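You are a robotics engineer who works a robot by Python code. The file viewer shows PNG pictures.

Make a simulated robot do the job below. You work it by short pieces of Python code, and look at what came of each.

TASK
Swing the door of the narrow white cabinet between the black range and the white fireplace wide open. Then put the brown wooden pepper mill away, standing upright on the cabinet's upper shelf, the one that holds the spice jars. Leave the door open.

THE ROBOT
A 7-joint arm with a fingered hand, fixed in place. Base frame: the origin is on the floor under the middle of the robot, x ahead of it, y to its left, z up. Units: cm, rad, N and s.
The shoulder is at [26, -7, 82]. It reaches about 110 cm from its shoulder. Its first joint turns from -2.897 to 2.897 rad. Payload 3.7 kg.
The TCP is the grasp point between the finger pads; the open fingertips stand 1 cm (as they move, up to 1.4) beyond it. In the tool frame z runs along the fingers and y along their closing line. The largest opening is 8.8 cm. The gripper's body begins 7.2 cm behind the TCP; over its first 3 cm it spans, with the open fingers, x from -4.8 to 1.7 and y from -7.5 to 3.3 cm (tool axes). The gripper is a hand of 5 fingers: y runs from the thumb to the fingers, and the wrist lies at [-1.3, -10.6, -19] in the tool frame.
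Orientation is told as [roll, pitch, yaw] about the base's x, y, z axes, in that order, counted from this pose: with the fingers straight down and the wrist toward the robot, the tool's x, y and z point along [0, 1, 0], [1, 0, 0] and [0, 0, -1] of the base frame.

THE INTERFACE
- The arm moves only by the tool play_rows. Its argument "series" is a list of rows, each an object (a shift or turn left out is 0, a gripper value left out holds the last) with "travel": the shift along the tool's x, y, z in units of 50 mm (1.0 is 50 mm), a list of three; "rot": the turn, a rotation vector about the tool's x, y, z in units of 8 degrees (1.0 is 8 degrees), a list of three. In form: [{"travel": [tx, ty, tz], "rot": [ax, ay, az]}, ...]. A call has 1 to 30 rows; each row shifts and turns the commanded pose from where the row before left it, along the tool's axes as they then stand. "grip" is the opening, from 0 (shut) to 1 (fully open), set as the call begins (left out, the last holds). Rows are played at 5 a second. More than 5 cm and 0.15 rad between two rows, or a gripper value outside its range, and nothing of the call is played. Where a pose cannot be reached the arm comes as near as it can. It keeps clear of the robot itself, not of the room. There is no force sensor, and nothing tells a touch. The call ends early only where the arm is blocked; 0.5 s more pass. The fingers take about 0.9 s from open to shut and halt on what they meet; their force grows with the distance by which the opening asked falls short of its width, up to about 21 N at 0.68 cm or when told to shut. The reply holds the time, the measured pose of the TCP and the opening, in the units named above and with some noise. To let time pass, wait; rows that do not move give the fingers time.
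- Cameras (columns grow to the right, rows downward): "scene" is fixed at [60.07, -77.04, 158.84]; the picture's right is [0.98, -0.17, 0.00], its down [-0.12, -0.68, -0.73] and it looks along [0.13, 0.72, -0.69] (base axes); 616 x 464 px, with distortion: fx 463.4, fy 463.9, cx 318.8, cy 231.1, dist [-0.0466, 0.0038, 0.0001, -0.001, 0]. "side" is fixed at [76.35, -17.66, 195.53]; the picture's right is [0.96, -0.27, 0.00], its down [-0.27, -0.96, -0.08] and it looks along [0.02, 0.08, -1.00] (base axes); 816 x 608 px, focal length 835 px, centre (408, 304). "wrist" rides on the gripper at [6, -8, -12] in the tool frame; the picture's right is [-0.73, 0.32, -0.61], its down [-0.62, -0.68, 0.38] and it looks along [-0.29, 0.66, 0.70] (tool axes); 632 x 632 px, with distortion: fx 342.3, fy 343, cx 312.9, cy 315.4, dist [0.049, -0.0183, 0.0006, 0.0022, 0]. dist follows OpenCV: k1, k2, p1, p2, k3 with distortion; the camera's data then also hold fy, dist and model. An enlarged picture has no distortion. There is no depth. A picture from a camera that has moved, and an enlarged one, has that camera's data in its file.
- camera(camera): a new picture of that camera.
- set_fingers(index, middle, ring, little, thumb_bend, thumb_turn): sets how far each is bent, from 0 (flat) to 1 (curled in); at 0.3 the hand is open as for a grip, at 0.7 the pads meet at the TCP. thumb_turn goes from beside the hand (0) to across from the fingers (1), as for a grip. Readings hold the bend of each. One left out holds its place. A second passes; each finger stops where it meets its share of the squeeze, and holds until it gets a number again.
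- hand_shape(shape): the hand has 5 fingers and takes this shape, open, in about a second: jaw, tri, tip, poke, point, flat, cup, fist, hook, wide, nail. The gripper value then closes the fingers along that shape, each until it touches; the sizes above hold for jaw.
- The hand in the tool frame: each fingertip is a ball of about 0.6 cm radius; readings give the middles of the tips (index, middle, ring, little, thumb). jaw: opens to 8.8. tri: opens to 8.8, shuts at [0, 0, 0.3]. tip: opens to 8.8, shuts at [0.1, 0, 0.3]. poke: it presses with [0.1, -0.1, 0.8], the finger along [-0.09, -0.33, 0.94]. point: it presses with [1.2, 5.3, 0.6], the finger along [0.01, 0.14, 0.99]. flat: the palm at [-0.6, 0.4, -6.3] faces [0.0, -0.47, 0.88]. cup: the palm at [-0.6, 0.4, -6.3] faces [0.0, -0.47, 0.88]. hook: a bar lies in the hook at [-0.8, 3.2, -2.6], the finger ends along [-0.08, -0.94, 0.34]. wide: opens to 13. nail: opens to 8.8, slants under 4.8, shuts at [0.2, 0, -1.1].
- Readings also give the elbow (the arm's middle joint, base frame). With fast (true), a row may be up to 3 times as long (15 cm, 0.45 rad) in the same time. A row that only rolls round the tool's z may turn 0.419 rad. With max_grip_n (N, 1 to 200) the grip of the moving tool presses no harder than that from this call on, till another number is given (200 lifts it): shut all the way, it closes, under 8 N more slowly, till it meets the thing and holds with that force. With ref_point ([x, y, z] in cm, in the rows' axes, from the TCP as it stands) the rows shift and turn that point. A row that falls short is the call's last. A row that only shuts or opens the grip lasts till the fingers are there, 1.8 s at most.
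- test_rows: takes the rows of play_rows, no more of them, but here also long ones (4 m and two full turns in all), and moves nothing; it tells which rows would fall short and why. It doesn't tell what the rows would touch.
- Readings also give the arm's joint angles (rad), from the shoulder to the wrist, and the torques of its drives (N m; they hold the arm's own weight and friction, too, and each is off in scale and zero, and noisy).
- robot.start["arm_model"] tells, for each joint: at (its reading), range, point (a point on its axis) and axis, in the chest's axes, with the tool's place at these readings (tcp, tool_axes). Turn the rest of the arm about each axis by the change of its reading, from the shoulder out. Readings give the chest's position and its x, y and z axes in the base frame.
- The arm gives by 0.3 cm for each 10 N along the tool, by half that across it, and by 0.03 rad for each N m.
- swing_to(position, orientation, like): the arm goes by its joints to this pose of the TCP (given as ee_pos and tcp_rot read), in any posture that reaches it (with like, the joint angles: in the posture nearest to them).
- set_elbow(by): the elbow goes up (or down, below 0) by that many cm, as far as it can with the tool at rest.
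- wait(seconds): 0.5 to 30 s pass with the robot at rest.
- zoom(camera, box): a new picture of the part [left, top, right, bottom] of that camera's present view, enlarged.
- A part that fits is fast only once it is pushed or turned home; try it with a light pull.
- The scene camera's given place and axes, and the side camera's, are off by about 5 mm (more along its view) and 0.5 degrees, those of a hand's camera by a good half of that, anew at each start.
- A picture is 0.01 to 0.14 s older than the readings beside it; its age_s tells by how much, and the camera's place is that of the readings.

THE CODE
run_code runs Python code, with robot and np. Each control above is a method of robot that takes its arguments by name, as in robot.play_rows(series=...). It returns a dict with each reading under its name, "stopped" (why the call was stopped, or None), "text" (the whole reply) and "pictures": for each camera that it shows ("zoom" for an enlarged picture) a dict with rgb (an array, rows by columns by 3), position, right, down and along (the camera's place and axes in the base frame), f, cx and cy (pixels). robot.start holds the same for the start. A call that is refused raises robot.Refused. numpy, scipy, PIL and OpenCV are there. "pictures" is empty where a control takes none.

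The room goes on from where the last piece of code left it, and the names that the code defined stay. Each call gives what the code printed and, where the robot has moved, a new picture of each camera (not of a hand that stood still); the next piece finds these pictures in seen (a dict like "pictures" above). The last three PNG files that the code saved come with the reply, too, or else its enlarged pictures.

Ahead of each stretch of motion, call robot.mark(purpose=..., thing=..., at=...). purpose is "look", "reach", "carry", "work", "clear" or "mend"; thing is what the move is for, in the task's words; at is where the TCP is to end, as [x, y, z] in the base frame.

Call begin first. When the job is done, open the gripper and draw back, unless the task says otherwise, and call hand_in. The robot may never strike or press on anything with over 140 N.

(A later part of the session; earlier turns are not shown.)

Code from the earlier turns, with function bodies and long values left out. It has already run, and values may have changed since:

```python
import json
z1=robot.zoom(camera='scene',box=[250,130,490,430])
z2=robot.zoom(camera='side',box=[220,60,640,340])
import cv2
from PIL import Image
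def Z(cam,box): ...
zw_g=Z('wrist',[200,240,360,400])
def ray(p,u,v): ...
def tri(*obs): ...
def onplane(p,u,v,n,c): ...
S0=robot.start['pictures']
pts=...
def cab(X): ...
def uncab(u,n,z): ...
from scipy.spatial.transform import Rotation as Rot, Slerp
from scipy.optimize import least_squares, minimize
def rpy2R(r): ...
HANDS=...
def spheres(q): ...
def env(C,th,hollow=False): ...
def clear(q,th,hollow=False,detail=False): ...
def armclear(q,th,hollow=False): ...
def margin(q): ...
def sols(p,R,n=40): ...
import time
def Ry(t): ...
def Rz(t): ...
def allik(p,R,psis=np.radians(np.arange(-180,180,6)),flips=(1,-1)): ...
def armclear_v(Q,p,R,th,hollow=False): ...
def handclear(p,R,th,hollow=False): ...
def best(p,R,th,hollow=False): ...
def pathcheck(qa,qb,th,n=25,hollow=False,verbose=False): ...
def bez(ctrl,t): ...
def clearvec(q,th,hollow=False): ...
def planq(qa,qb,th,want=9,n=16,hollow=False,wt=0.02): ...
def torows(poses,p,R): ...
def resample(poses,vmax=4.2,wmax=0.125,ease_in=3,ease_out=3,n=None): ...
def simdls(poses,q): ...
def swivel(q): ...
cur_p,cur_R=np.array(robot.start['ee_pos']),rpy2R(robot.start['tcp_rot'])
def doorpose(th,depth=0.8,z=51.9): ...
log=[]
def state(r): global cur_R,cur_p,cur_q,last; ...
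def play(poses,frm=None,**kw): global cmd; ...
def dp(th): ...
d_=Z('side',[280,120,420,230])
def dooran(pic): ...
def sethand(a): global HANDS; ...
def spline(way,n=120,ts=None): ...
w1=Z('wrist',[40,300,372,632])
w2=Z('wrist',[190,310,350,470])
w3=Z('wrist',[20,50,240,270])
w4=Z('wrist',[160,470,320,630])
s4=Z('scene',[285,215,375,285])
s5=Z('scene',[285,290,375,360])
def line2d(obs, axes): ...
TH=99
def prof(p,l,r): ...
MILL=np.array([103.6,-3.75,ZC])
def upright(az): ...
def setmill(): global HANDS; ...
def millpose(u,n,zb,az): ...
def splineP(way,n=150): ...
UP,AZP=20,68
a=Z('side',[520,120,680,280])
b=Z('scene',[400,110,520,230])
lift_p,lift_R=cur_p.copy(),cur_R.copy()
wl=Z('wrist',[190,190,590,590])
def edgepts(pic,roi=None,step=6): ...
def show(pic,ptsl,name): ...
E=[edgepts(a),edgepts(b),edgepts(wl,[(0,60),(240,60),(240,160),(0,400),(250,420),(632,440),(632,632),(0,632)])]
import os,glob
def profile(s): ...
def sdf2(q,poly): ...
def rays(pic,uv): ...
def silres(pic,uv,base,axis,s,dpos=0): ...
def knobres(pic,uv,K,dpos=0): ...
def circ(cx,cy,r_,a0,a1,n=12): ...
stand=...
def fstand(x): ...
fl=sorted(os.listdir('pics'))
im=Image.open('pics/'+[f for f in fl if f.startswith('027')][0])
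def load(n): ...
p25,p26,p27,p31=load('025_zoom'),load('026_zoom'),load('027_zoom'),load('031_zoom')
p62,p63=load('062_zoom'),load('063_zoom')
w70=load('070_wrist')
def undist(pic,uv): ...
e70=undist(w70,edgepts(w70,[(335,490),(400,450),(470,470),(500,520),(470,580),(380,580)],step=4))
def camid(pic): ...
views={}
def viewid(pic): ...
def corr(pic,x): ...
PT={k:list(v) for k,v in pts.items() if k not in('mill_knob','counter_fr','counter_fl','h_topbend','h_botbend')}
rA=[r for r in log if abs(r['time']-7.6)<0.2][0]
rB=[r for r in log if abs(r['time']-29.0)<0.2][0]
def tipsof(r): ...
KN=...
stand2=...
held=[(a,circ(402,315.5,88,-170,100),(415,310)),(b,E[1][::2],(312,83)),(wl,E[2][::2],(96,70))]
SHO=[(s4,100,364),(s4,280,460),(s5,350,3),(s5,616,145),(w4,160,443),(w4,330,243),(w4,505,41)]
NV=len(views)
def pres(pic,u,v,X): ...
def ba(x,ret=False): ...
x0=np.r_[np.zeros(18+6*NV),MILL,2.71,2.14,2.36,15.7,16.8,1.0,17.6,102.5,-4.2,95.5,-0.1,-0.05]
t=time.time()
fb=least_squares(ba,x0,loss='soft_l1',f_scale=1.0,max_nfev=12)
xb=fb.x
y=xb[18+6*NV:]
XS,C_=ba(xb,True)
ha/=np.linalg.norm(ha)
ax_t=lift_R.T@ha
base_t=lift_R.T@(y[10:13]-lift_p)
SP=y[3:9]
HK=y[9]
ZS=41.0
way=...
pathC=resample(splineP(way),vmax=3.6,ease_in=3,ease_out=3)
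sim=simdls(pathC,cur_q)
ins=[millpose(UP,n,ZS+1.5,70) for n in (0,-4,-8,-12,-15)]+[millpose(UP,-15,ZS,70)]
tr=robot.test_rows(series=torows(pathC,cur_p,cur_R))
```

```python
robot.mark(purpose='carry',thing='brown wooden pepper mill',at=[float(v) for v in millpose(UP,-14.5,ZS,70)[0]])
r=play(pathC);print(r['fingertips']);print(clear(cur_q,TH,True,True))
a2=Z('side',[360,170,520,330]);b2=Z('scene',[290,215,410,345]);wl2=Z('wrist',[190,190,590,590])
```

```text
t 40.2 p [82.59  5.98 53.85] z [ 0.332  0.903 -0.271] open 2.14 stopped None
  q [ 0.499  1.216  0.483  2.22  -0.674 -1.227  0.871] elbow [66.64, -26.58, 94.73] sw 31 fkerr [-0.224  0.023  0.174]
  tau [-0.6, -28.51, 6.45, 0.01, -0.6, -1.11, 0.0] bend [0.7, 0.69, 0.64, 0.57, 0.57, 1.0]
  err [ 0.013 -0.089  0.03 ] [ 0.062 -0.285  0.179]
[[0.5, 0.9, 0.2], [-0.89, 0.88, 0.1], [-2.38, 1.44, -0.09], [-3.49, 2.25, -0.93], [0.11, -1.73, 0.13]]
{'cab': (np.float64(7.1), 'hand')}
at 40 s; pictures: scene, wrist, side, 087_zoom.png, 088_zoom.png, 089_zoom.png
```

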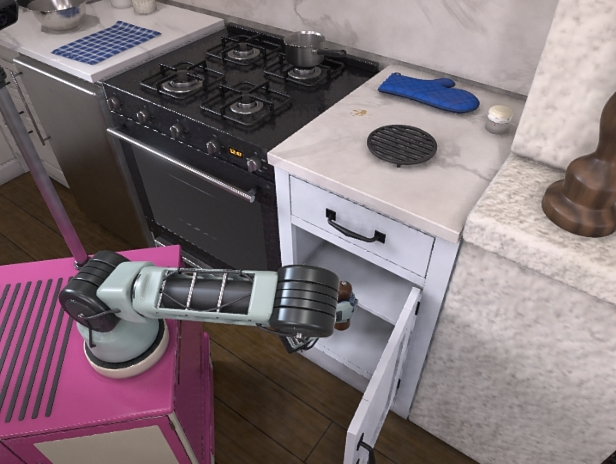

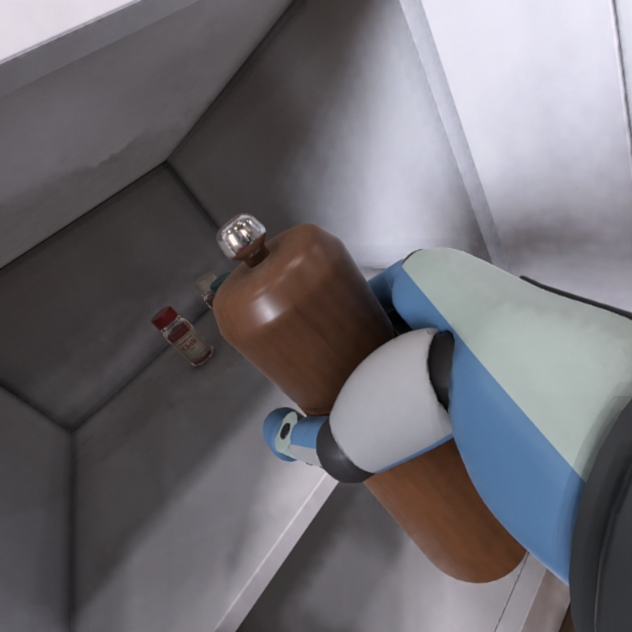

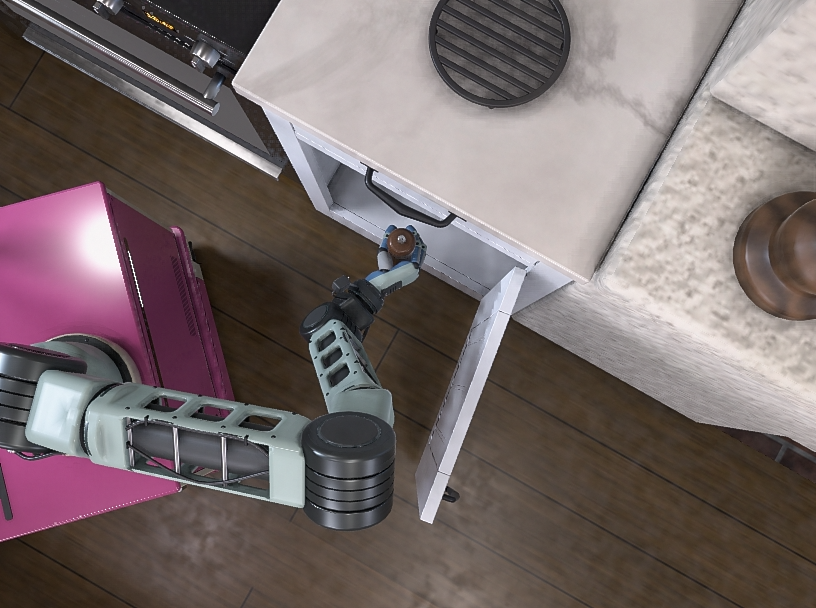

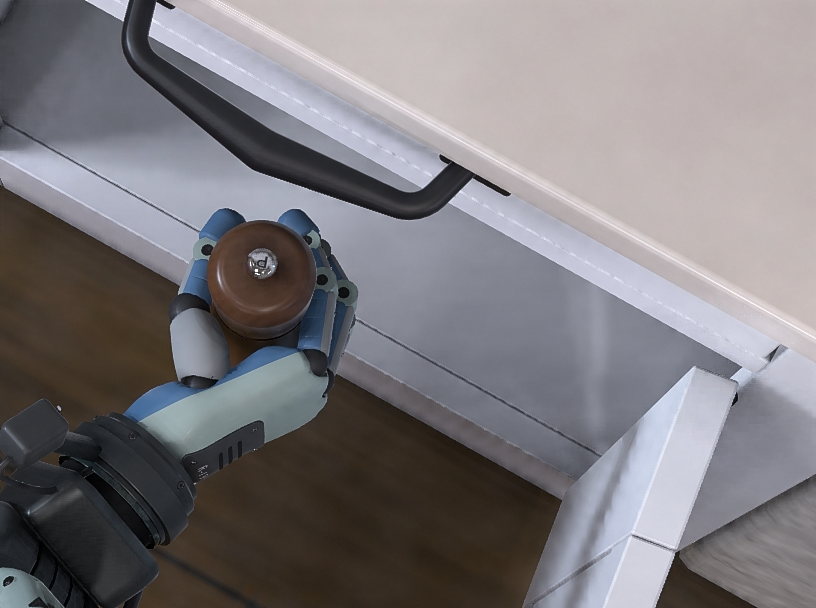

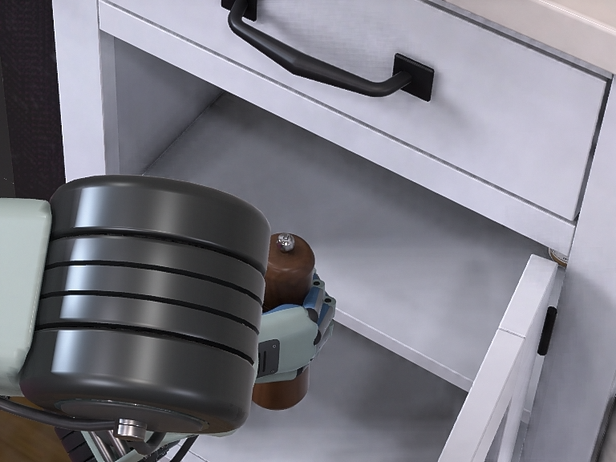

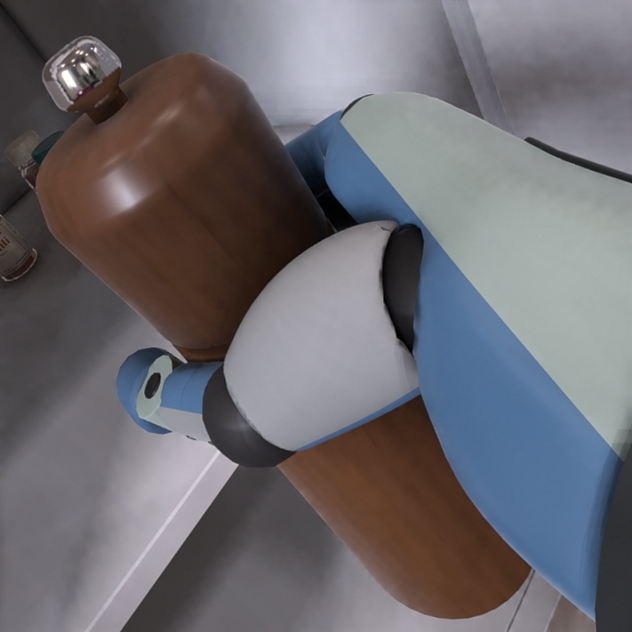

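```python
S6=dict(seen);W6=S6['wrist']
def edges2(pic,roi=None,step=6):
    from scipy.ndimage import map_coordinates
    im=cv2.GaussianBlur(pic['rgb'].astype(np.float32),(0,0),1.0);Rr,G,B=im[...,0],im[...,1],im[...,2]
    sat=(Rr-B)/(Rr+8);m=cv2.morphologyEx(((sat>0.22)&(Rr>G*1.15)).astype(np.uint8),cv2.MORPH_CLOSE,np.ones((5,5),np.uint8))
    mm=np.ones_like(m)
    if roi is not None:
        mm[:]=0
        for r_ in roi:cv2.fillPoly(mm,[np.array(r_,np.int32)],1)
    cs,_=cv2.findContours(m,cv2.RETR_EXTERNAL,cv2.CHAIN_APPROX_NONE);out=[]
    for cc in cs:
        cc=cc[:,0].astype(float)
        if len(cc)<60:continue
        for i in range(0,len(cc),step):
            t=cc[(i+5)%len(cc)]-cc[i-5];nt=np.linalg.norm(t)
            if nt<6:continue
            n=np.array([-t[1],t[0]])/nt;p=cc[i];o=p+n*7
            if not(0<=o[0]<m.shape[1]-1 and 0<=o[1]<m.shape[0]-1) or not mm[int(p[1]),int(p[0])]:continue
            ss=np.arange(-4,6,0.25);ch=np.array([map_coordinates(im[...,k],[p[1]+ss*n[1],p[0]+ss*n[0]],order=1) for k in range(3)]);dg=np.linalg.norm(np.gradient(ch,axis=1),axis=0)
            out.append(p+n*ss[dg.argmax()])
    return np.array(out)
ROIW=[[(20,170),(50,170),(200,340),(165,345),(20,230)],[(145,40),(260,40),(290,135),(270,140),(145,90)],[(262,475),(295,475),(420,590),(520,572),(528,590),(480,632),(380,632)]]
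ew=edges2(wl2,ROIW);eb=edges2(b2,[[(250,392),(295,380),(320,380),(320,420),(250,420)],[(298,235),(325,235),(325,270),(298,270)]],3)
held2=[(a2,circ(262.5,273.5,53,-190,10),(263,263)),(b2,eb,(285,241)),(wl2,ew,(82,74))]
def fitmill(obs,b0,a0):
    xc=xb[:18]
    cs=[corr(p,xc) for p,_,_ in obs]
    def f(y):
        ha=np.r_[y[3:5],1];ha/=np.linalg.norm(ha);out=[]
        for i,(pc,(p,uv,kn)) in enumerate(zip(cs,obs)):
            dpos=y[5+3*i:8+3*i]
            out+=[silres(pc,uv,y[:3],ha,SP,dpos)/0.06]
            if kn:out.append(knobres(pc,kn,y[:3]+ha*HK,dpos)/0.04)
            out.append(dpos/(0.03 if camid(p)==2 else 0.25))
        return np.concatenate(out)
    s_=least_squares(f,np.r_[b0,a0[:2],np.zeros(3*len(obs))],loss='soft_l1');y=s_.x;ha=np.r_[y[3:5],1];ha/=np.linalg.norm(ha)
    print('res',np.median(np.abs(s_.fun)),'offs',y[5:]);return y[:3],ha
for obs in (held2,held2[2:]):
    hb,ha=fitmill(obs,cur_p+cur_R@base_t,cur_R@ax_t);print(hb,cab(hb),ha,np.degrees(np.arccos(ha[2])),'tool',cur_R.T@ha,cur_R.T@(hb-cur_p))
hb_,ha_=fitmill([(wl,edges2(wl,[ROIW[0],[(255,470),(290,470),(420,590),(500,550),(520,560),(480,632),(340,632)]]),(96,70))],lift_p+lift_R@base_t,lift_R@ax_t);print('lift wrist only',lift_R.T@ha_,lift_R.T@(hb_-lift_p),'was',ax_t,base_t)
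Image.fromarray(show(wl2,[(ew,(0,255,0))],'')).save('e0.png');Image.fromarray(show(b2,[(eb,(0,255,0))],'')).save('e1.png')
Cc=lambda p:corr(p,xb[:18])
SH2=[(wl2,86,631),(wl2,218,453)]
print('shelf all',line2d([(Cc(p),u,v) for p,u,v in SHO+SH2+[(b2,338,309),(b2,472,382)]],(1,2)))
print('shelf wrists',line2d([(Cc(p),u,v) for p,u,v in SHO[4:]+SH2],(1,2)))
print('backleft',[cab(tri((Cc(w1),269,262),(Cc(W6),73,432))[0])],'chili cap',cab(tri((Cc(w2),139,285),(Cc(W6),164,318))[0]),'chili base',cab(tri((Cc(w2),224,358),(Cc(W6),202,355))[0]))
```

```text
res 0.4537082434934262 offs [-0.002  0.147  0.118  0.125  0.072  0.097 -0.001 -0.006 -0.005]
[81.293  2.627 43.436] [19.618  4.794 43.436] [0.025 0.055 0.998] 3.498578498273866 tool [ 0.977  0.027 -0.212] [-10.994  -0.312  -0.635]
res 0.3823559987274731 offs [-0. -0.  0.]
[81.311  2.639 43.442] [19.614  4.772 43.442] [0.02  0.053 0.998] 3.226606497367868 tool [ 0.976  0.023 -0.217] [-10.984  -0.299  -0.619]
res 0.2924180621368034 offs [-0. -0.  0.]
lift wrist only [ 0.952 -0.007 -0.307] [-10.69   -0.187   0.352] was [ 0.962  0.018 -0.274] [-10.88   -0.225   0.195]
shelf all (array([-6.717, 41.035]), array([-0.024,  0.003,  0.003,  0.035, -0.023,  0.035, -0.025,  0.028, -0.002,  0.027, -0.057]))
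shelf wrists (array([-6.8  , 40.966]), array([-0.019,  0.039, -0.021,  0.015, -0.015]))
backleft [array([ 44.134, -62.608,  41.5  ])] chili cap [ 19.785 -44.259  50.397] chili base [ 19.783 -42.905  42.041]
at 40 s; pictures: e0.png, e1.png
```

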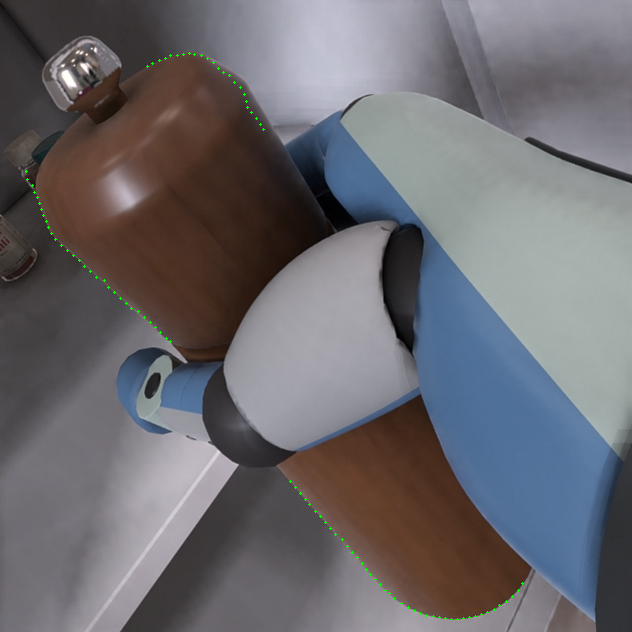

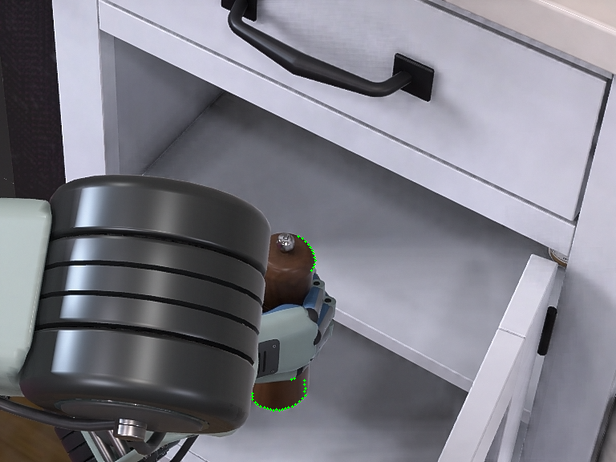

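```python
hb,ha=fitmill(held2,cur_p+cur_R@base_t,cur_R@ax_t);ax_t=cur_R.T@ha;base_t=cur_R.T@(hb-cur_p);PG=12.3;ZS=41.1;setmill()
UP,NP=20.5,-15
way=[(cur_p,cur_R),millpose(20,-3,43.1,70),millpose(20.3,-10.5,42.8,70),millpose(UP,NP,42.0,70)]
pathI=resample(splineP(way),vmax=2.3,ease_in=2,ease_out=4);print(len(pathI))
sim=simdls(pathI,cur_q)
for (q,e),(p,R) in zip(sim,pathI):print(cab(p+R@base_t).round(1),round(swivel(q)),{k:(float(v[0]),v[1]) for k,v in clear(q,TH,True,True).items()})
tr=robot.test_rows(series=torows(pathI,cur_p,cur_R));print(tr['text'])
if min(clear(q,TH,True) for q,e in sim)>3 and 'every row is in reach' in tr['text']:
    r=play(pathI);print(r['fingertips']);print(clear(cur_q,TH,True,True))
    b3=Z('scene',[310,215,410,315]);wl3=Z('wrist',[190,190,590,590])
```

```text
res 0.4537082434934262 offs [-0.002  0.147  0.118  0.125  0.072  0.097 -0.001 -0.006 -0.005]
12
[19.7  4.  43.4] 31 {'cab': (6.7, 'hand')}
[19.8  2.4 43.3] 32 {'cab': (6.4, 'hand')}
[19.9  0.  43.2] 34 {'cab': (6.2, 'hand')}
[20.  -2.2 43.1] 35 {'cab': (6.3, 'hand')}
[20.  -4.4 43.1] 35 {'cab': (6.1, 'hand')}
[20.1 -6.5 43. ] 36 {'cab': (4.8, 'hand')}
[20.2 -8.7 43. ] 37 {'cab': (3.9, 'hand')}
[ 20.3 -10.8  42.8] 37 {'cab': (3.8, 'hand')}
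[ 20.4 -12.5  42.5] 38 {'cab': (4.1, 'hand'), 'drawerh': (7.1, 'fo')}
[ 20.4 -13.7  42.3] 38 {'cab': (4.3, 'hand'), 'drawerh': (6.4, 'fo')}
[ 20.5 -14.6  42.1] 38 {'cab': (4.5, 'hand'), 'drawerh': (6.0, 'fo')}
[ 20.5 -15.   42. ] 38 {'cab': (4.6, 'hand'), 'drawerh': (5.8, 'fo')}
every row is in reach
fingertips at the last pose, as now bent (base frame): [[96.9, 19.9, 53.1], [96.8, 19.5, 51.7], [97.1, 18.9, 50.4], [97.6, 17.5, 49.5], [94.4, 20.6, 52.6]]
t 42.9 p [95.83 19.86 52.76] z [ 0.345  0.914 -0.212] open 2.03 stopped None
  q [ 0.257  1.337  0.611  1.812 -0.494 -1.054  0.918] elbow [70.92, -16.56, 89.36] sw 38 fkerr [-0.044 -0.035  0.057]
  tau [-0.4, -32.8, 8.44, -2.55, -0.46, -1.1, -0.06] bend [0.68, 0.69, 0.64, 0.57, 0.57, 1.0]
  err [ 0.11  -0.136  0.147] [ 0.068  0.164 -0.397]
[[0.45, 1.09, 0.2], [-0.89, 0.88, 0.1], [-2.38, 1.44, -0.09], [-3.49, 2.25, -0.93], [0.11, -1.73, 0.13]]
{'cab': (np.float64(4.4), 'hand'), 'drawerh': (np.float64(5.8), 'fo')}
at 43 s; pictures: scene, wrist, side, 093_zoom.png, 094_zoom.png
```

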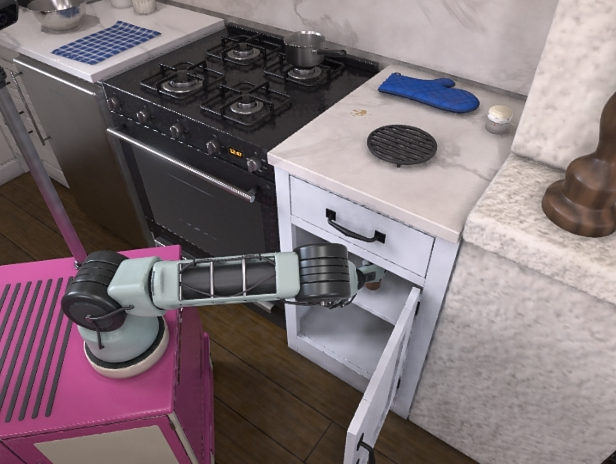

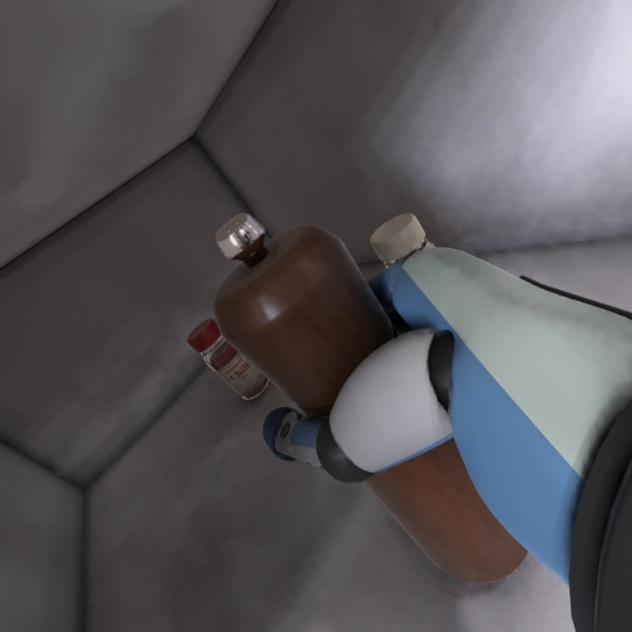

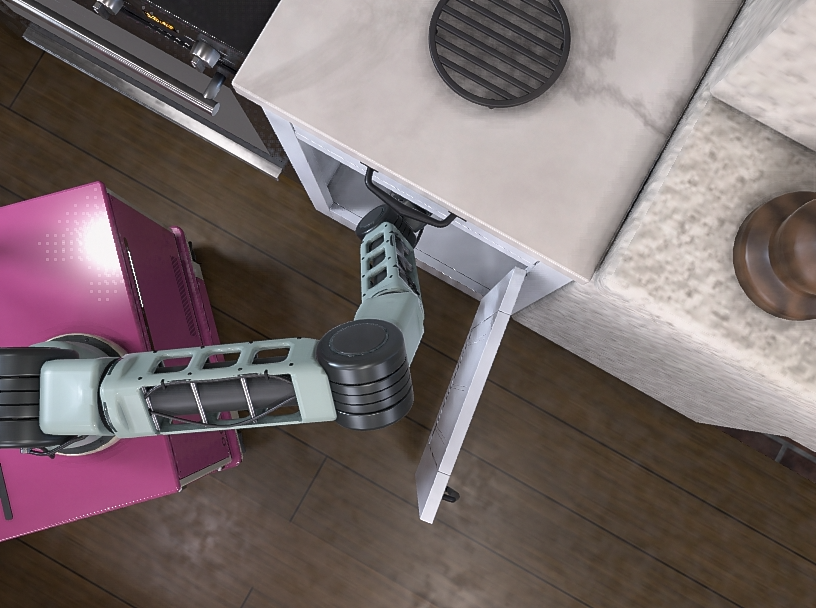

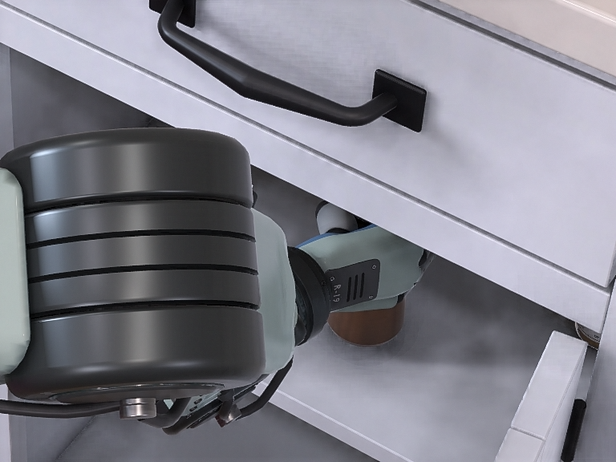

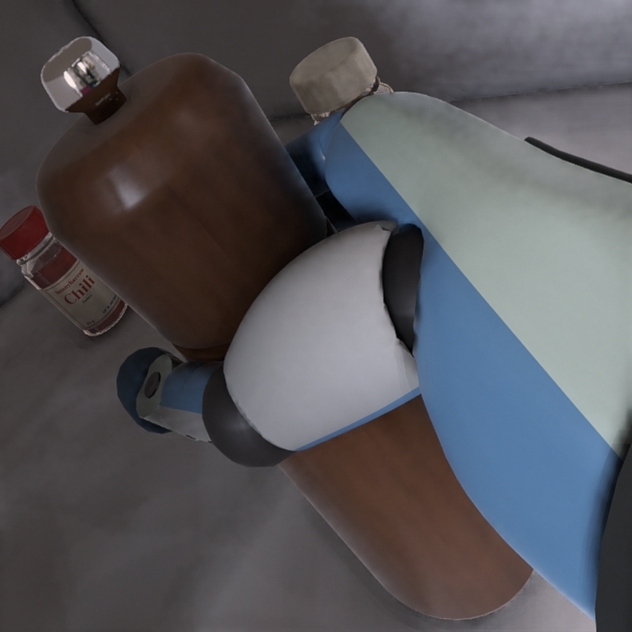

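```python
hover=last;print('base now',cab(cur_p+cur_R@base_t),cur_R@ax_t)
dz=(cur_p+cur_R@base_t)[2]-(ZS-0.15)
ps_=[(cur_p-np.array([0,0,dz*f]),cur_R) for f in (0.3,0.6,0.8,0.93,1.0)]
r=play(ps_);print(r['fingertips']);print('base',cab(cur_p+cur_R@base_t),'dtau',np.array(r['joint torques'])-np.array(hover['joint torques']))
b4=Z('scene',[350,260,400,305]);wl4=Z('wrist',[190,190,590,590])
```

```text
base now [ 20.375 -14.961  42.146] [ 0.003 -0.001  1.   ]
t 44.2 p [96.03 19.72 51.42] z [ 0.344  0.915 -0.21 ] open 2.03 stopped None
  q [ 0.253  1.361  0.604  1.794 -0.504 -1.059  0.918] elbow [71.53, -16.31, 88.32] sw 39 fkerr [-0.203  0.059  0.118]
  tau [-0.85, -33.15, 8.66, -2.74, -0.58, -1.08, 0.04] bend [0.68, 0.69, 0.64, 0.57, 0.57, 1.0]
  err [ 0.2   -0.14  -0.144] [ 0.048 -0.201  0.118]
[[0.45, 1.09, 0.2], [-0.89, 0.88, 0.1], [-2.38, 1.44, -0.09], [-3.49, 2.25, -0.93], [0.11, -1.73, 0.13]]
base [ 20.109 -15.039  40.8  ] dtau [-0.45 -0.35  0.22 -0.19 -0.12  0.02  0.1 ]
at 44 s; pictures: scene, wrist, side, 097_zoom.png, 098_zoom.png
```

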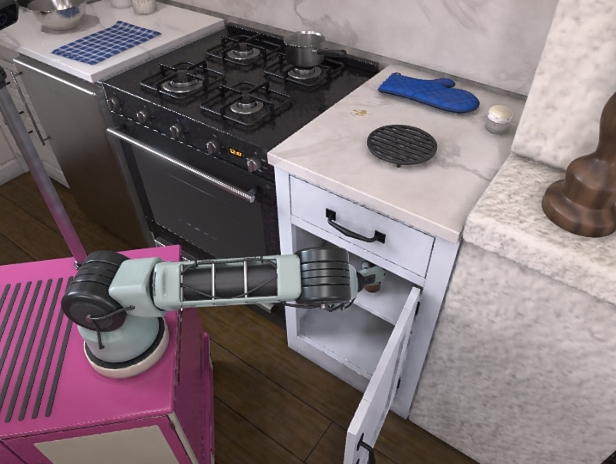

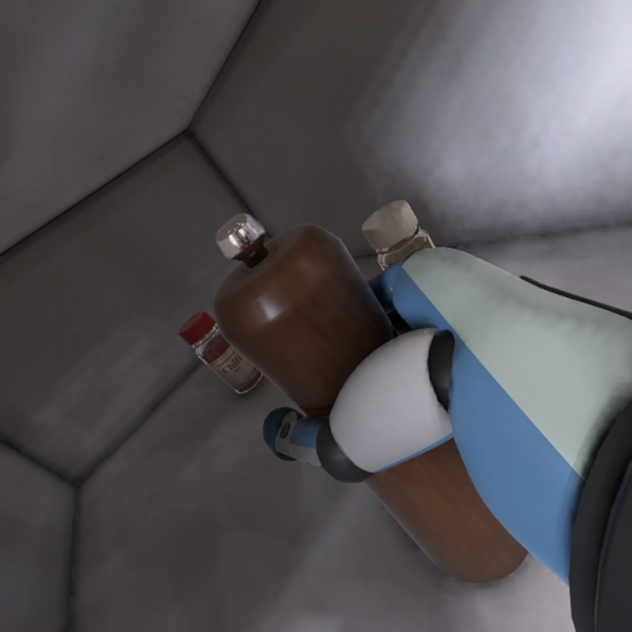

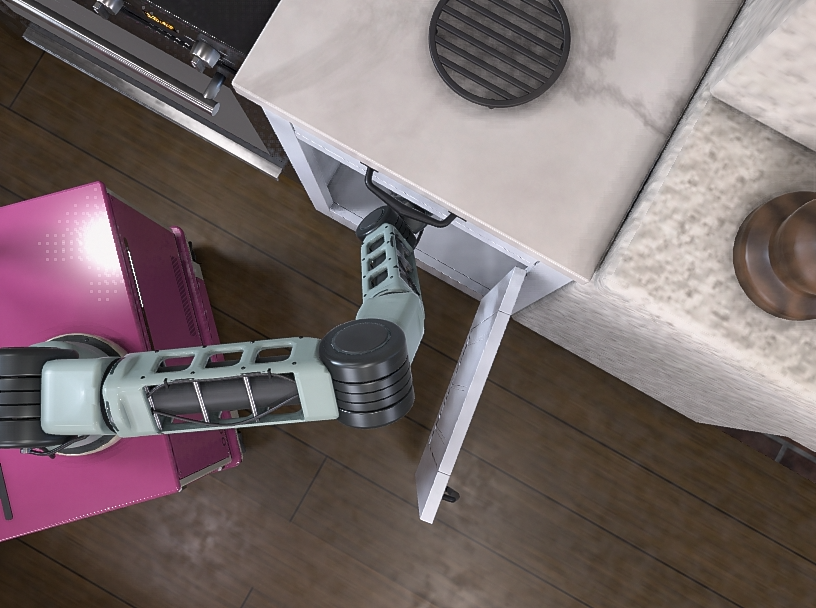

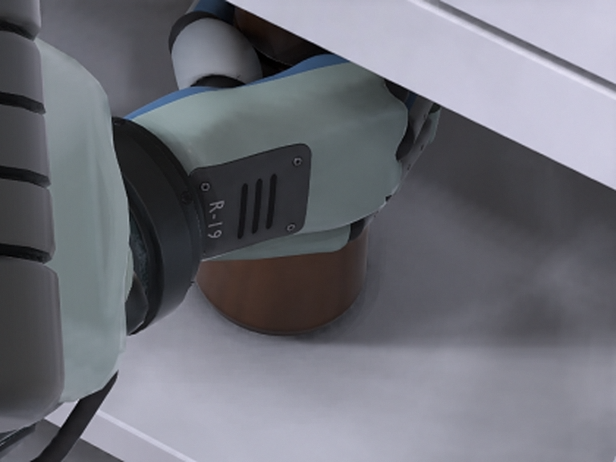

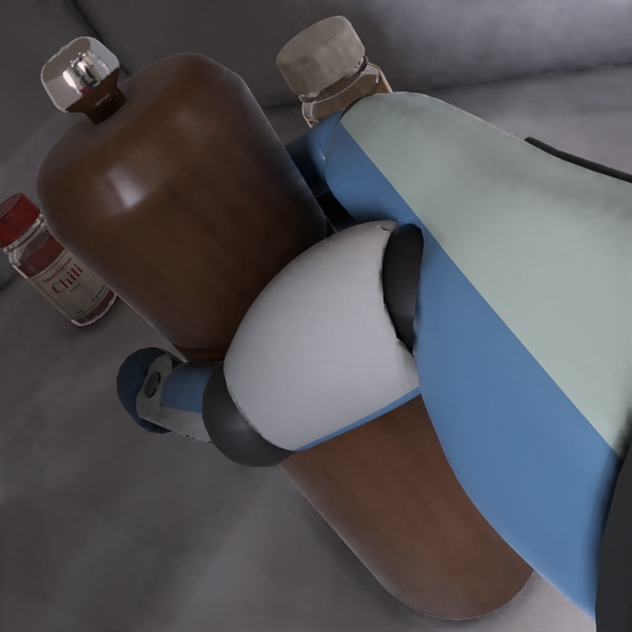

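```python
for k in range(3):
    r=play([(cur_p-np.array([0,0,d_]),cur_R) for d_ in (0.2,0.4)])
    dt=np.array(r['joint torques'])-np.array(hover['joint torques']);print(r['fingertips']);print('base',cab(cur_p+cur_R@base_t),'dtau',dt)
    if dt[1]>1.2 or dt[5]>0.25 or r['fingertips']!=hover['fingertips']:break
b4=Z('scene',[350,260,400,305]);wl5=Z('wrist',[190,190,590,590])
```

```text
t 44.9 p [96.08 19.9  51.17] z [ 0.344  0.914 -0.215] open 2.04 stopped None
  q [ 0.251  1.365  0.604  1.789 -0.506 -1.059  0.918] elbow [71.5, -16.29, 88.09] sw 39 fkerr [-0.193 -0.009  0.224]
  tau [-0.57, -29.06, 4.99, -1.83, 0.23, 0.21, -0.12] bend [0.68, 0.69, 0.64, 0.57, 0.57, 1.0]
  err [0.05 0.18 0.15] [-0.308 -0.008 -0.008]
[[0.61, 1.01, 0.17], [-0.89, 0.88, 0.1], [-2.38, 1.44, -0.09], [-3.52, 2.21, -1.02], [0.23, -1.63, 0.06]]
base [ 20.16  -15.162  40.565] dtau [-0.17  3.74 -3.45  0.72  0.69  1.31 -0.06]
at 45 s; pictures: scene, wrist, side, 101_zoom.png, 102_zoom.png
```

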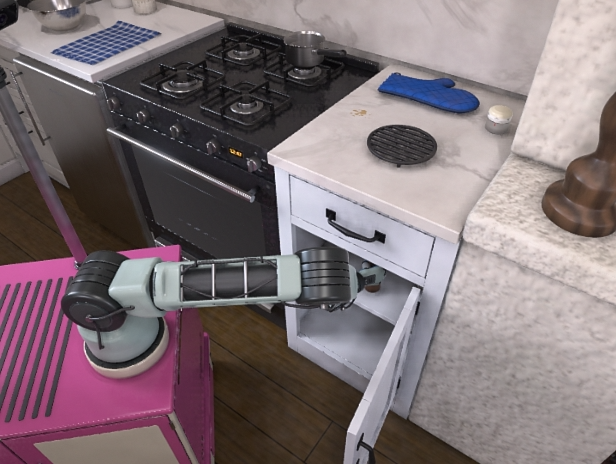

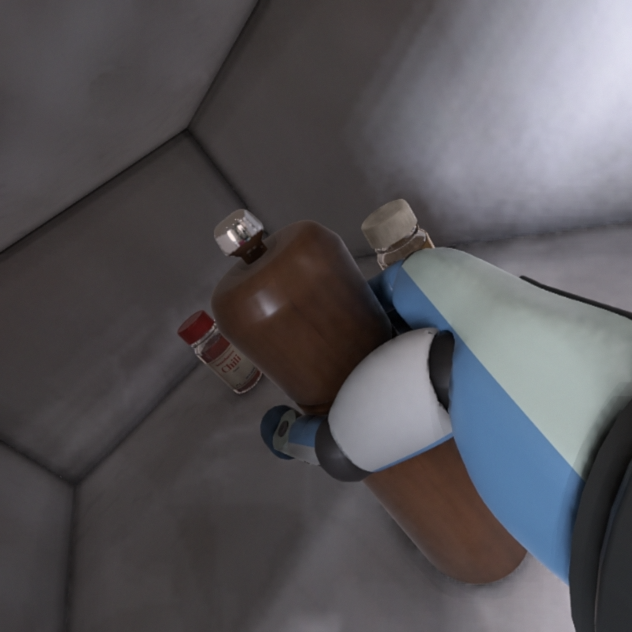

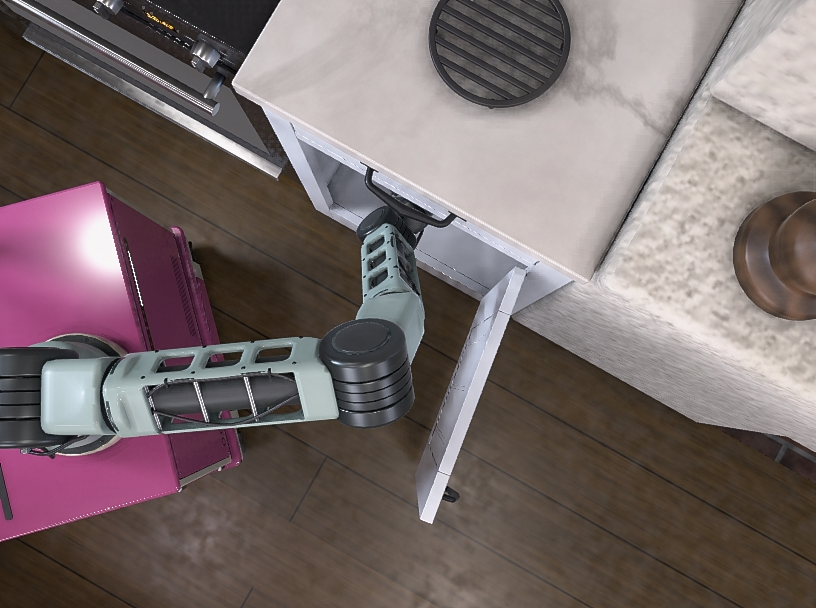

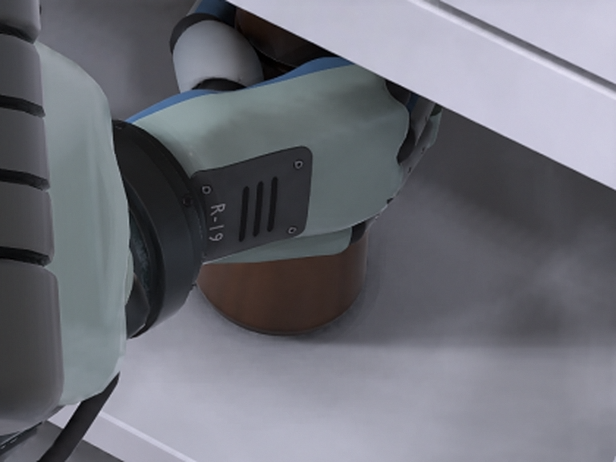

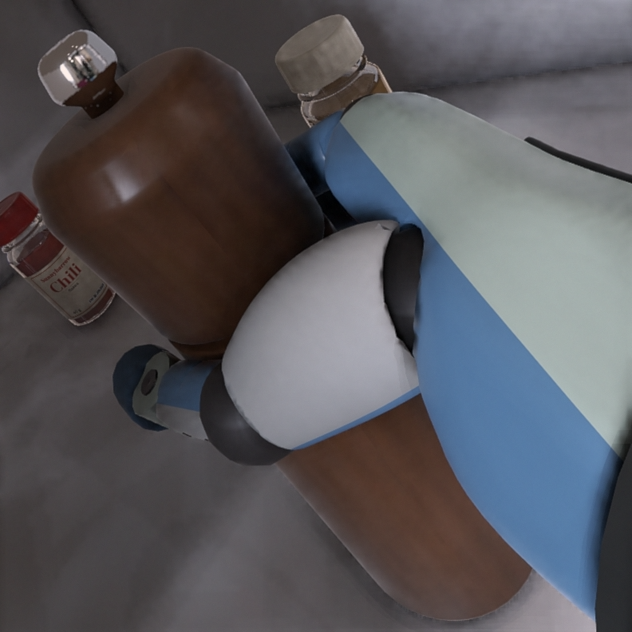

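```python
rel_p,rel_R=cur_p.copy(),cur_R.copy()
zh=cur_R[:,2]*[1,1,0];zh/=np.linalg.norm(zh)
pend=uncab(19,9,54)
robot.mark(purpose='clear',thing='brown wooden pepper mill',at=[float(v) for v in pend])
r=robot.play_rows(series=[{}],grip=1.0);state(r);print(r['fingertips'])
b4=Z('scene',[340,250,410,310]);wl6=Z('wrist',[150,170,590,610])
sethand(5.0)
way=[(cur_p,cur_R),(cur_p-zh*4+[0,0,0.3],cur_R),(cur_p-zh*8+[0,0,0.7],cur_R),(uncab(17,-1,53),cur_R),(pend,cur_R)]
pathO=resample(splineP(way),vmax=3.2,ease_in=4,ease_out=3);print(len(pathO))
mb=rel_p+rel_R@base_t
for (q,e),(p,R) in zip(simdls(pathO,cur_q),pathO):
    Cs=p+HANDS[:,:3]@R.T;dm=(np.linalg.norm((Cs-mb)[:,:2],axis=1)-HANDS[:,3]-2.4)[10:].min()
    print(cab(p).round(1),round(swivel(q)),'mill %.1f'%dm,{k:(float(v[0]),v[1]) for k,v in clear(q,TH,True,True).items()})
```

```text
t 50.1 p [96.07 19.83 51.06] z [ 0.344  0.914 -0.213] open 8.18 stopped None
  q [ 0.251  1.368  0.602  1.787 -0.508 -1.059  0.918] elbow [71.6, -16.12, 87.55] sw 39 fkerr [-0.196 -0.009  0.115]
  tau [-0.48, -31.82, 7.7, -2.39, -0.37, -0.79, -0.02] bend [0.31, 0.3, 0.3, 0.32, 0.34, 0.97]
[[0.49, 4.75, 0.34], [-0.91, 5.08, 0.33], [-2.35, 4.96, 0.0], [-3.6, 4.67, -1.45], [-0.01, -4.96, 0.12]]
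13
[ 21.1 -17.3  51.1] 38 mill 1.4 {'cab': (6.0, 'fo'), 'drawerh': (7.0, 'fo')}
[ 20.7 -16.2  51.2] 38 mill 1.4 {'cab': (6.0, 'hand'), 'drawerh': (7.6, 'fo')}
[ 19.9 -14.6  51.3] 38 mill 1.8 {'cab': (5.8, 'hand')}
[ 18.9 -12.5  51.5] 37 mill 2.5 {'cab': (5.7, 'hand')}
[17.8 -9.8 51.9] 36 mill 4.1 {'cab': (6.0, 'hand')}
[17.2 -6.9 52.2] 34 mill 6.1 {'cab': (7.3, 'hand')}
[17.  -4.  52.6] 33 mill 8.3 {'door': (7.7, 'hand')}
[17.  -1.1 53. ] 32 mill 10.7 {'door': (7.1, 'hand')}
[17.3  1.9 53.3] 31 mill 13.0 {'door': (7.7, 'hand')}
[17.9  4.7 53.6] 30 mill 15.5 {}
[18.4  6.9 53.8] 29 mill 17.3 {}
[18.8  8.3 53.9] 28 mill 18.6 {}
[19.  9. 54.] 28 mill 19.2 {}
at 51 s; pictures: scene, wrist, side, 105_zoom.png, 106_zoom.png
```

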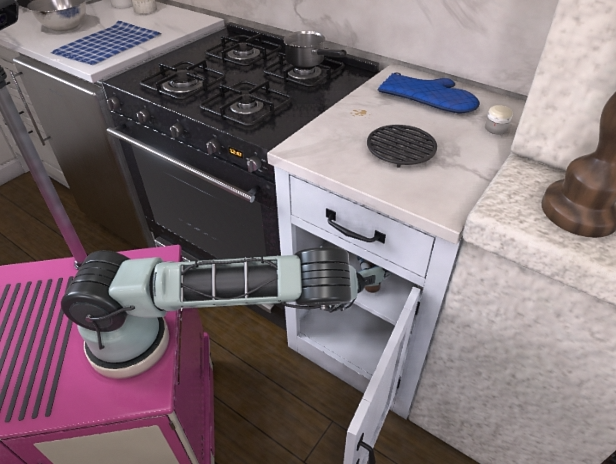

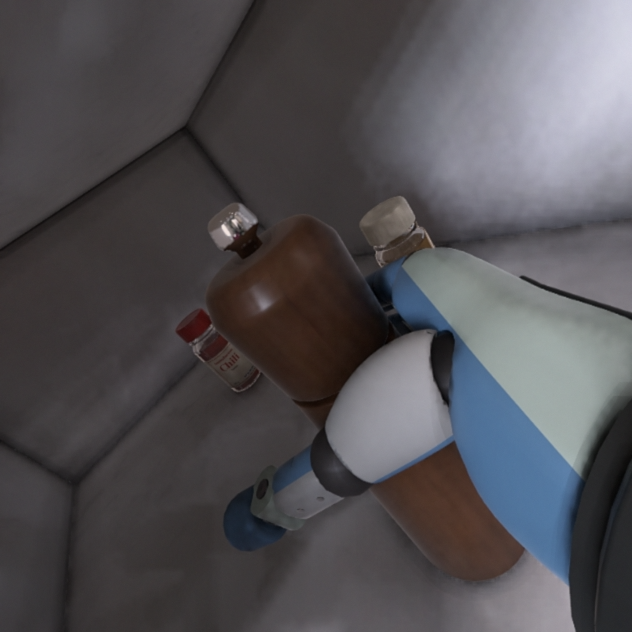

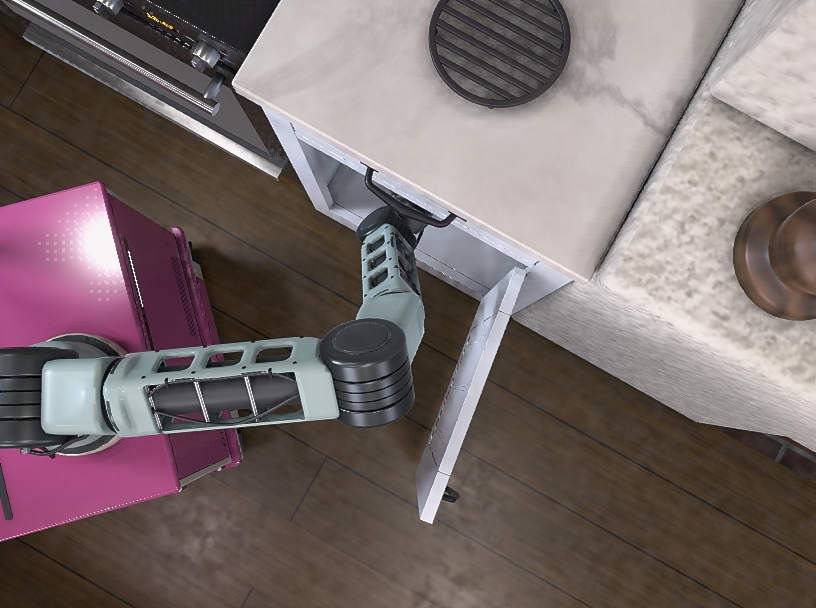

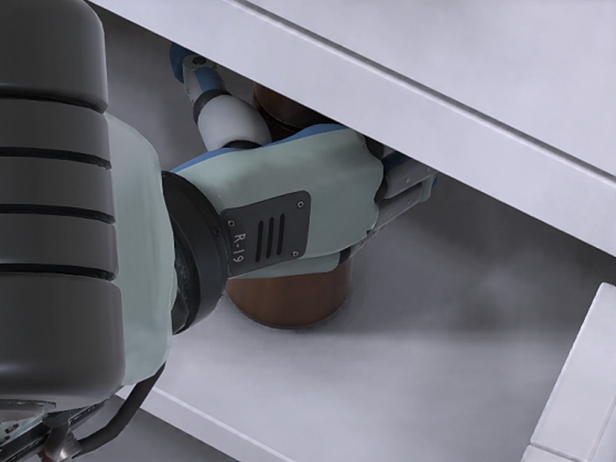

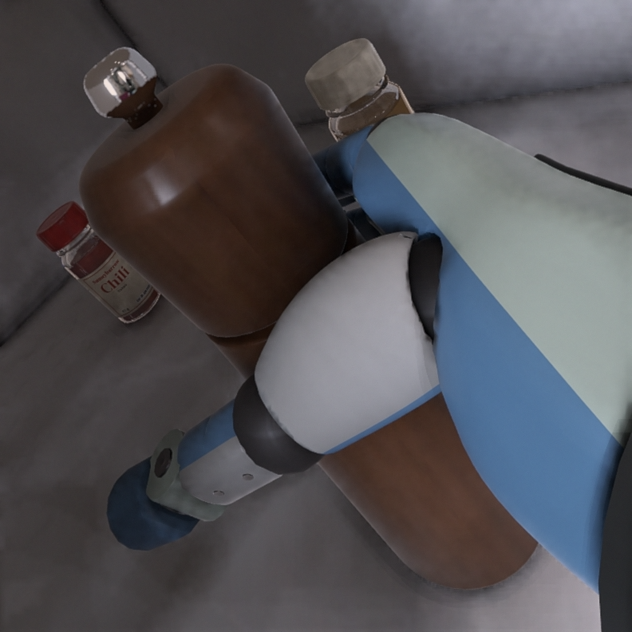

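```python
tr=robot.test_rows(series=torows(pathO,cur_p,cur_R));print(tr['text'])
if 'every row is in reach' in tr['text']:
    r=play(pathO)
    b5=Z('scene',[300,215,430,345]);wl7=Z('wrist',[100,250,400,550]);c=Z('side',[380,240,600,560])
```

```text
every row is in reach
fingertips at the last pose, as now bent (base frame): [[83.2, -2.0, 54.5], [83.4, -2.3, 53.1], [83.2, -2.9, 51.8], [82.3, -4.4, 50.9], [74.0, 1.2, 53.8]]
t 57.5 p [78.57 -0.61 53.8 ] z [ 0.344  0.914 -0.213] open 8.18 stopped None
  q [ 0.635  1.23   0.41   2.278 -0.869 -1.293  0.915] elbow [63.21, -32.47, 94.11] sw 27 fkerr [-0.183  0.053  0.176]
  tau [-0.89, -26.82, 5.18, 1.34, -0.39, -0.81, -0.06] bend [0.31, 0.3, 0.3, 0.32, 0.34, 0.97]
  err [-0.181  0.171 -0.2  ] [-0.  0. -0.]
at 59 s; pictures: scene, wrist, side, 110_zoom.png, 111_zoom.png, 112_zoom.png
```

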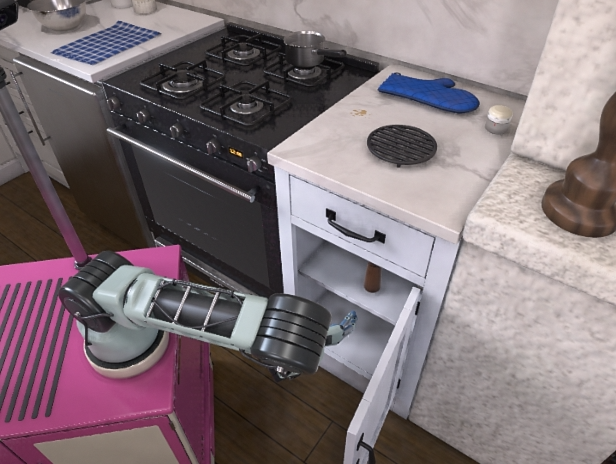

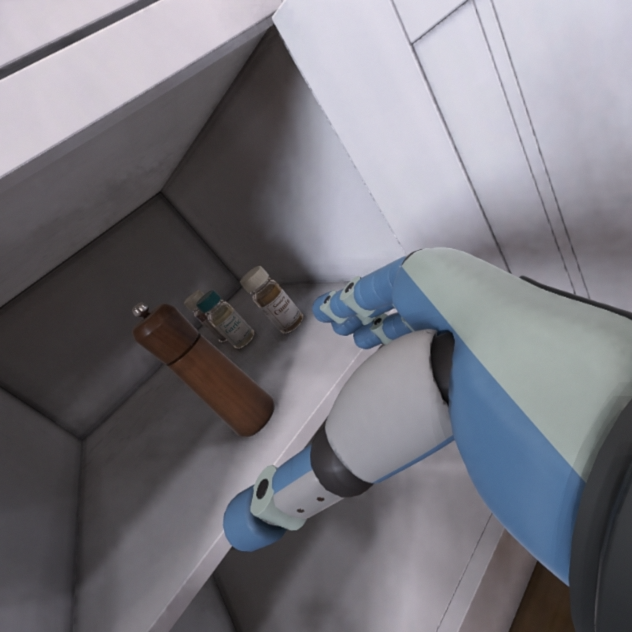

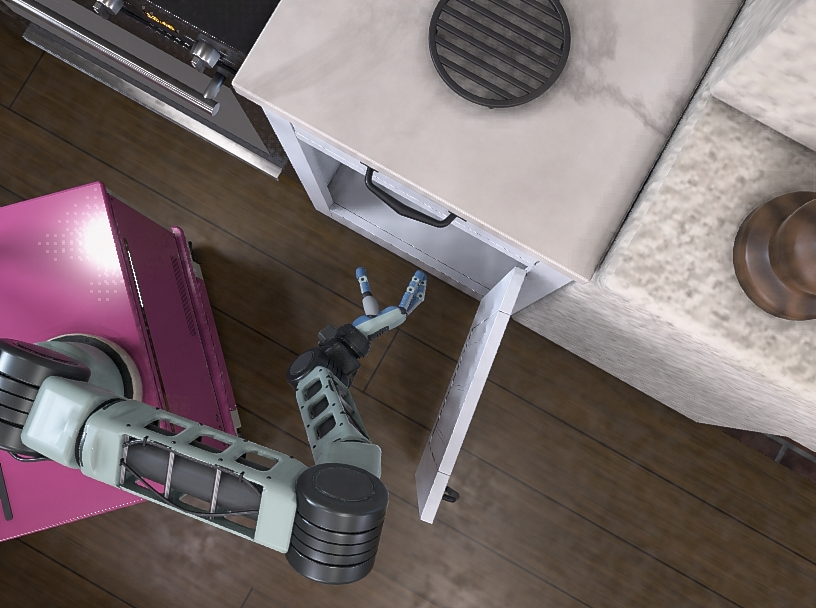

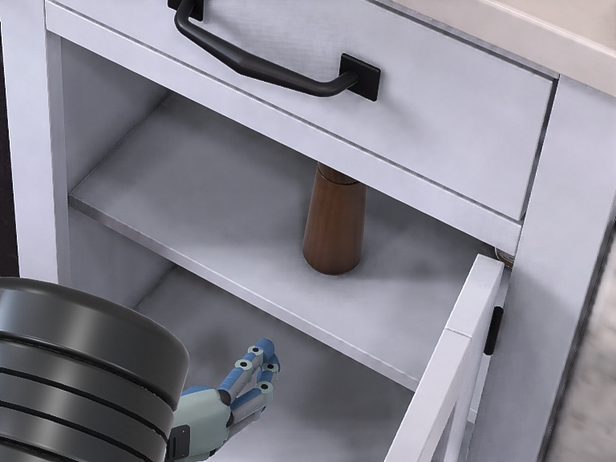

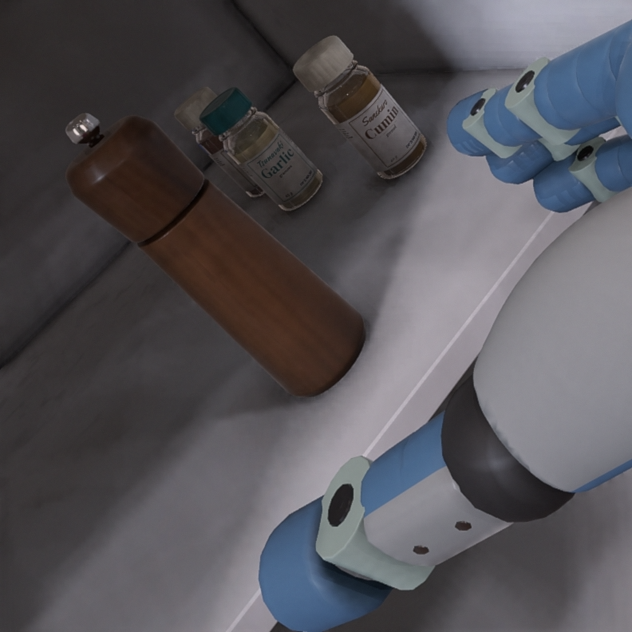

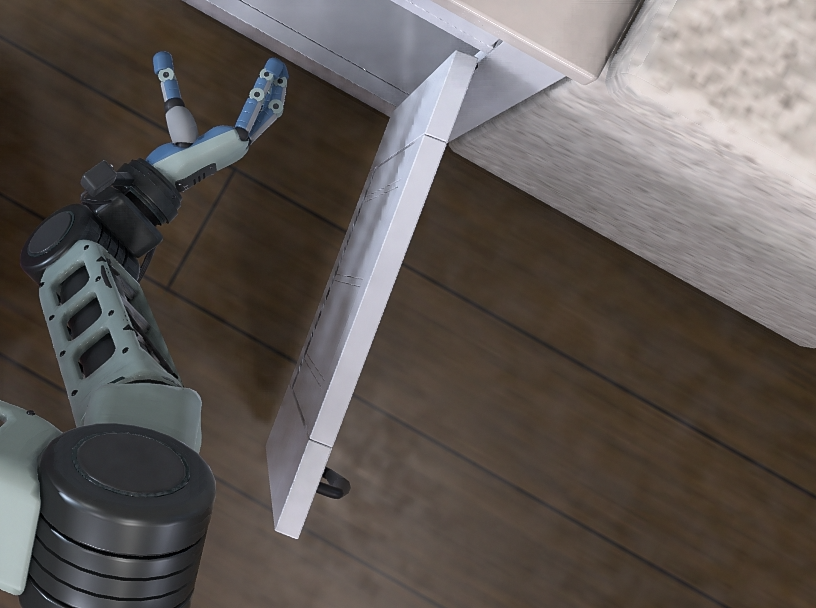

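```python
A=onplane(c,298,539,[0,0,1],67.8);B=onplane(c,476,59,[0,0,1],67.8);d=cab(A)-cab(B);print('door',np.degrees(np.arctan2(d[1],d[0])))
obs=[(wl7,edges2(wl7,[[(60,160),(110,110),(170,110),(380,320),(370,360),(310,410),(280,400),(60,200)]]),(83,129)),(b5,edges2(b5,[[(295,190),(375,190),(375,285),(295,285)]],3),None)]
hb,ha=fitmill(obs,mb,np.array([0,0,1.]));print('mill base',cab(hb),'tilt',np.degrees(np.arccos(ha[2])))
for nm,o in {'cumin':[(w2,350,229),(wl7,323,63)],'garlic':[(w2,252,237),(wl7,225,110)]}.items():
    X,r_=tri(*[(Cc(p),u,v) for p,u,v in o]);print(nm,cab(X),r_)
```

```text
door 98.54899524639886
res 0.6877702793132114 offs [-0.002 -0.002 -0.001  0.123  0.129  0.051]
mill base [ 20.258 -15.273  40.624] tilt 0.44407426128481353
cumin [  6.301 -24.541  50.338] [0.012 0.012]
garlic [ 11.291 -35.008  50.387] [0.022 0.022]
at 59 s; pictures: none, as the robot has not moved
```

Request:
hand_in()

```text
Handed in.
```

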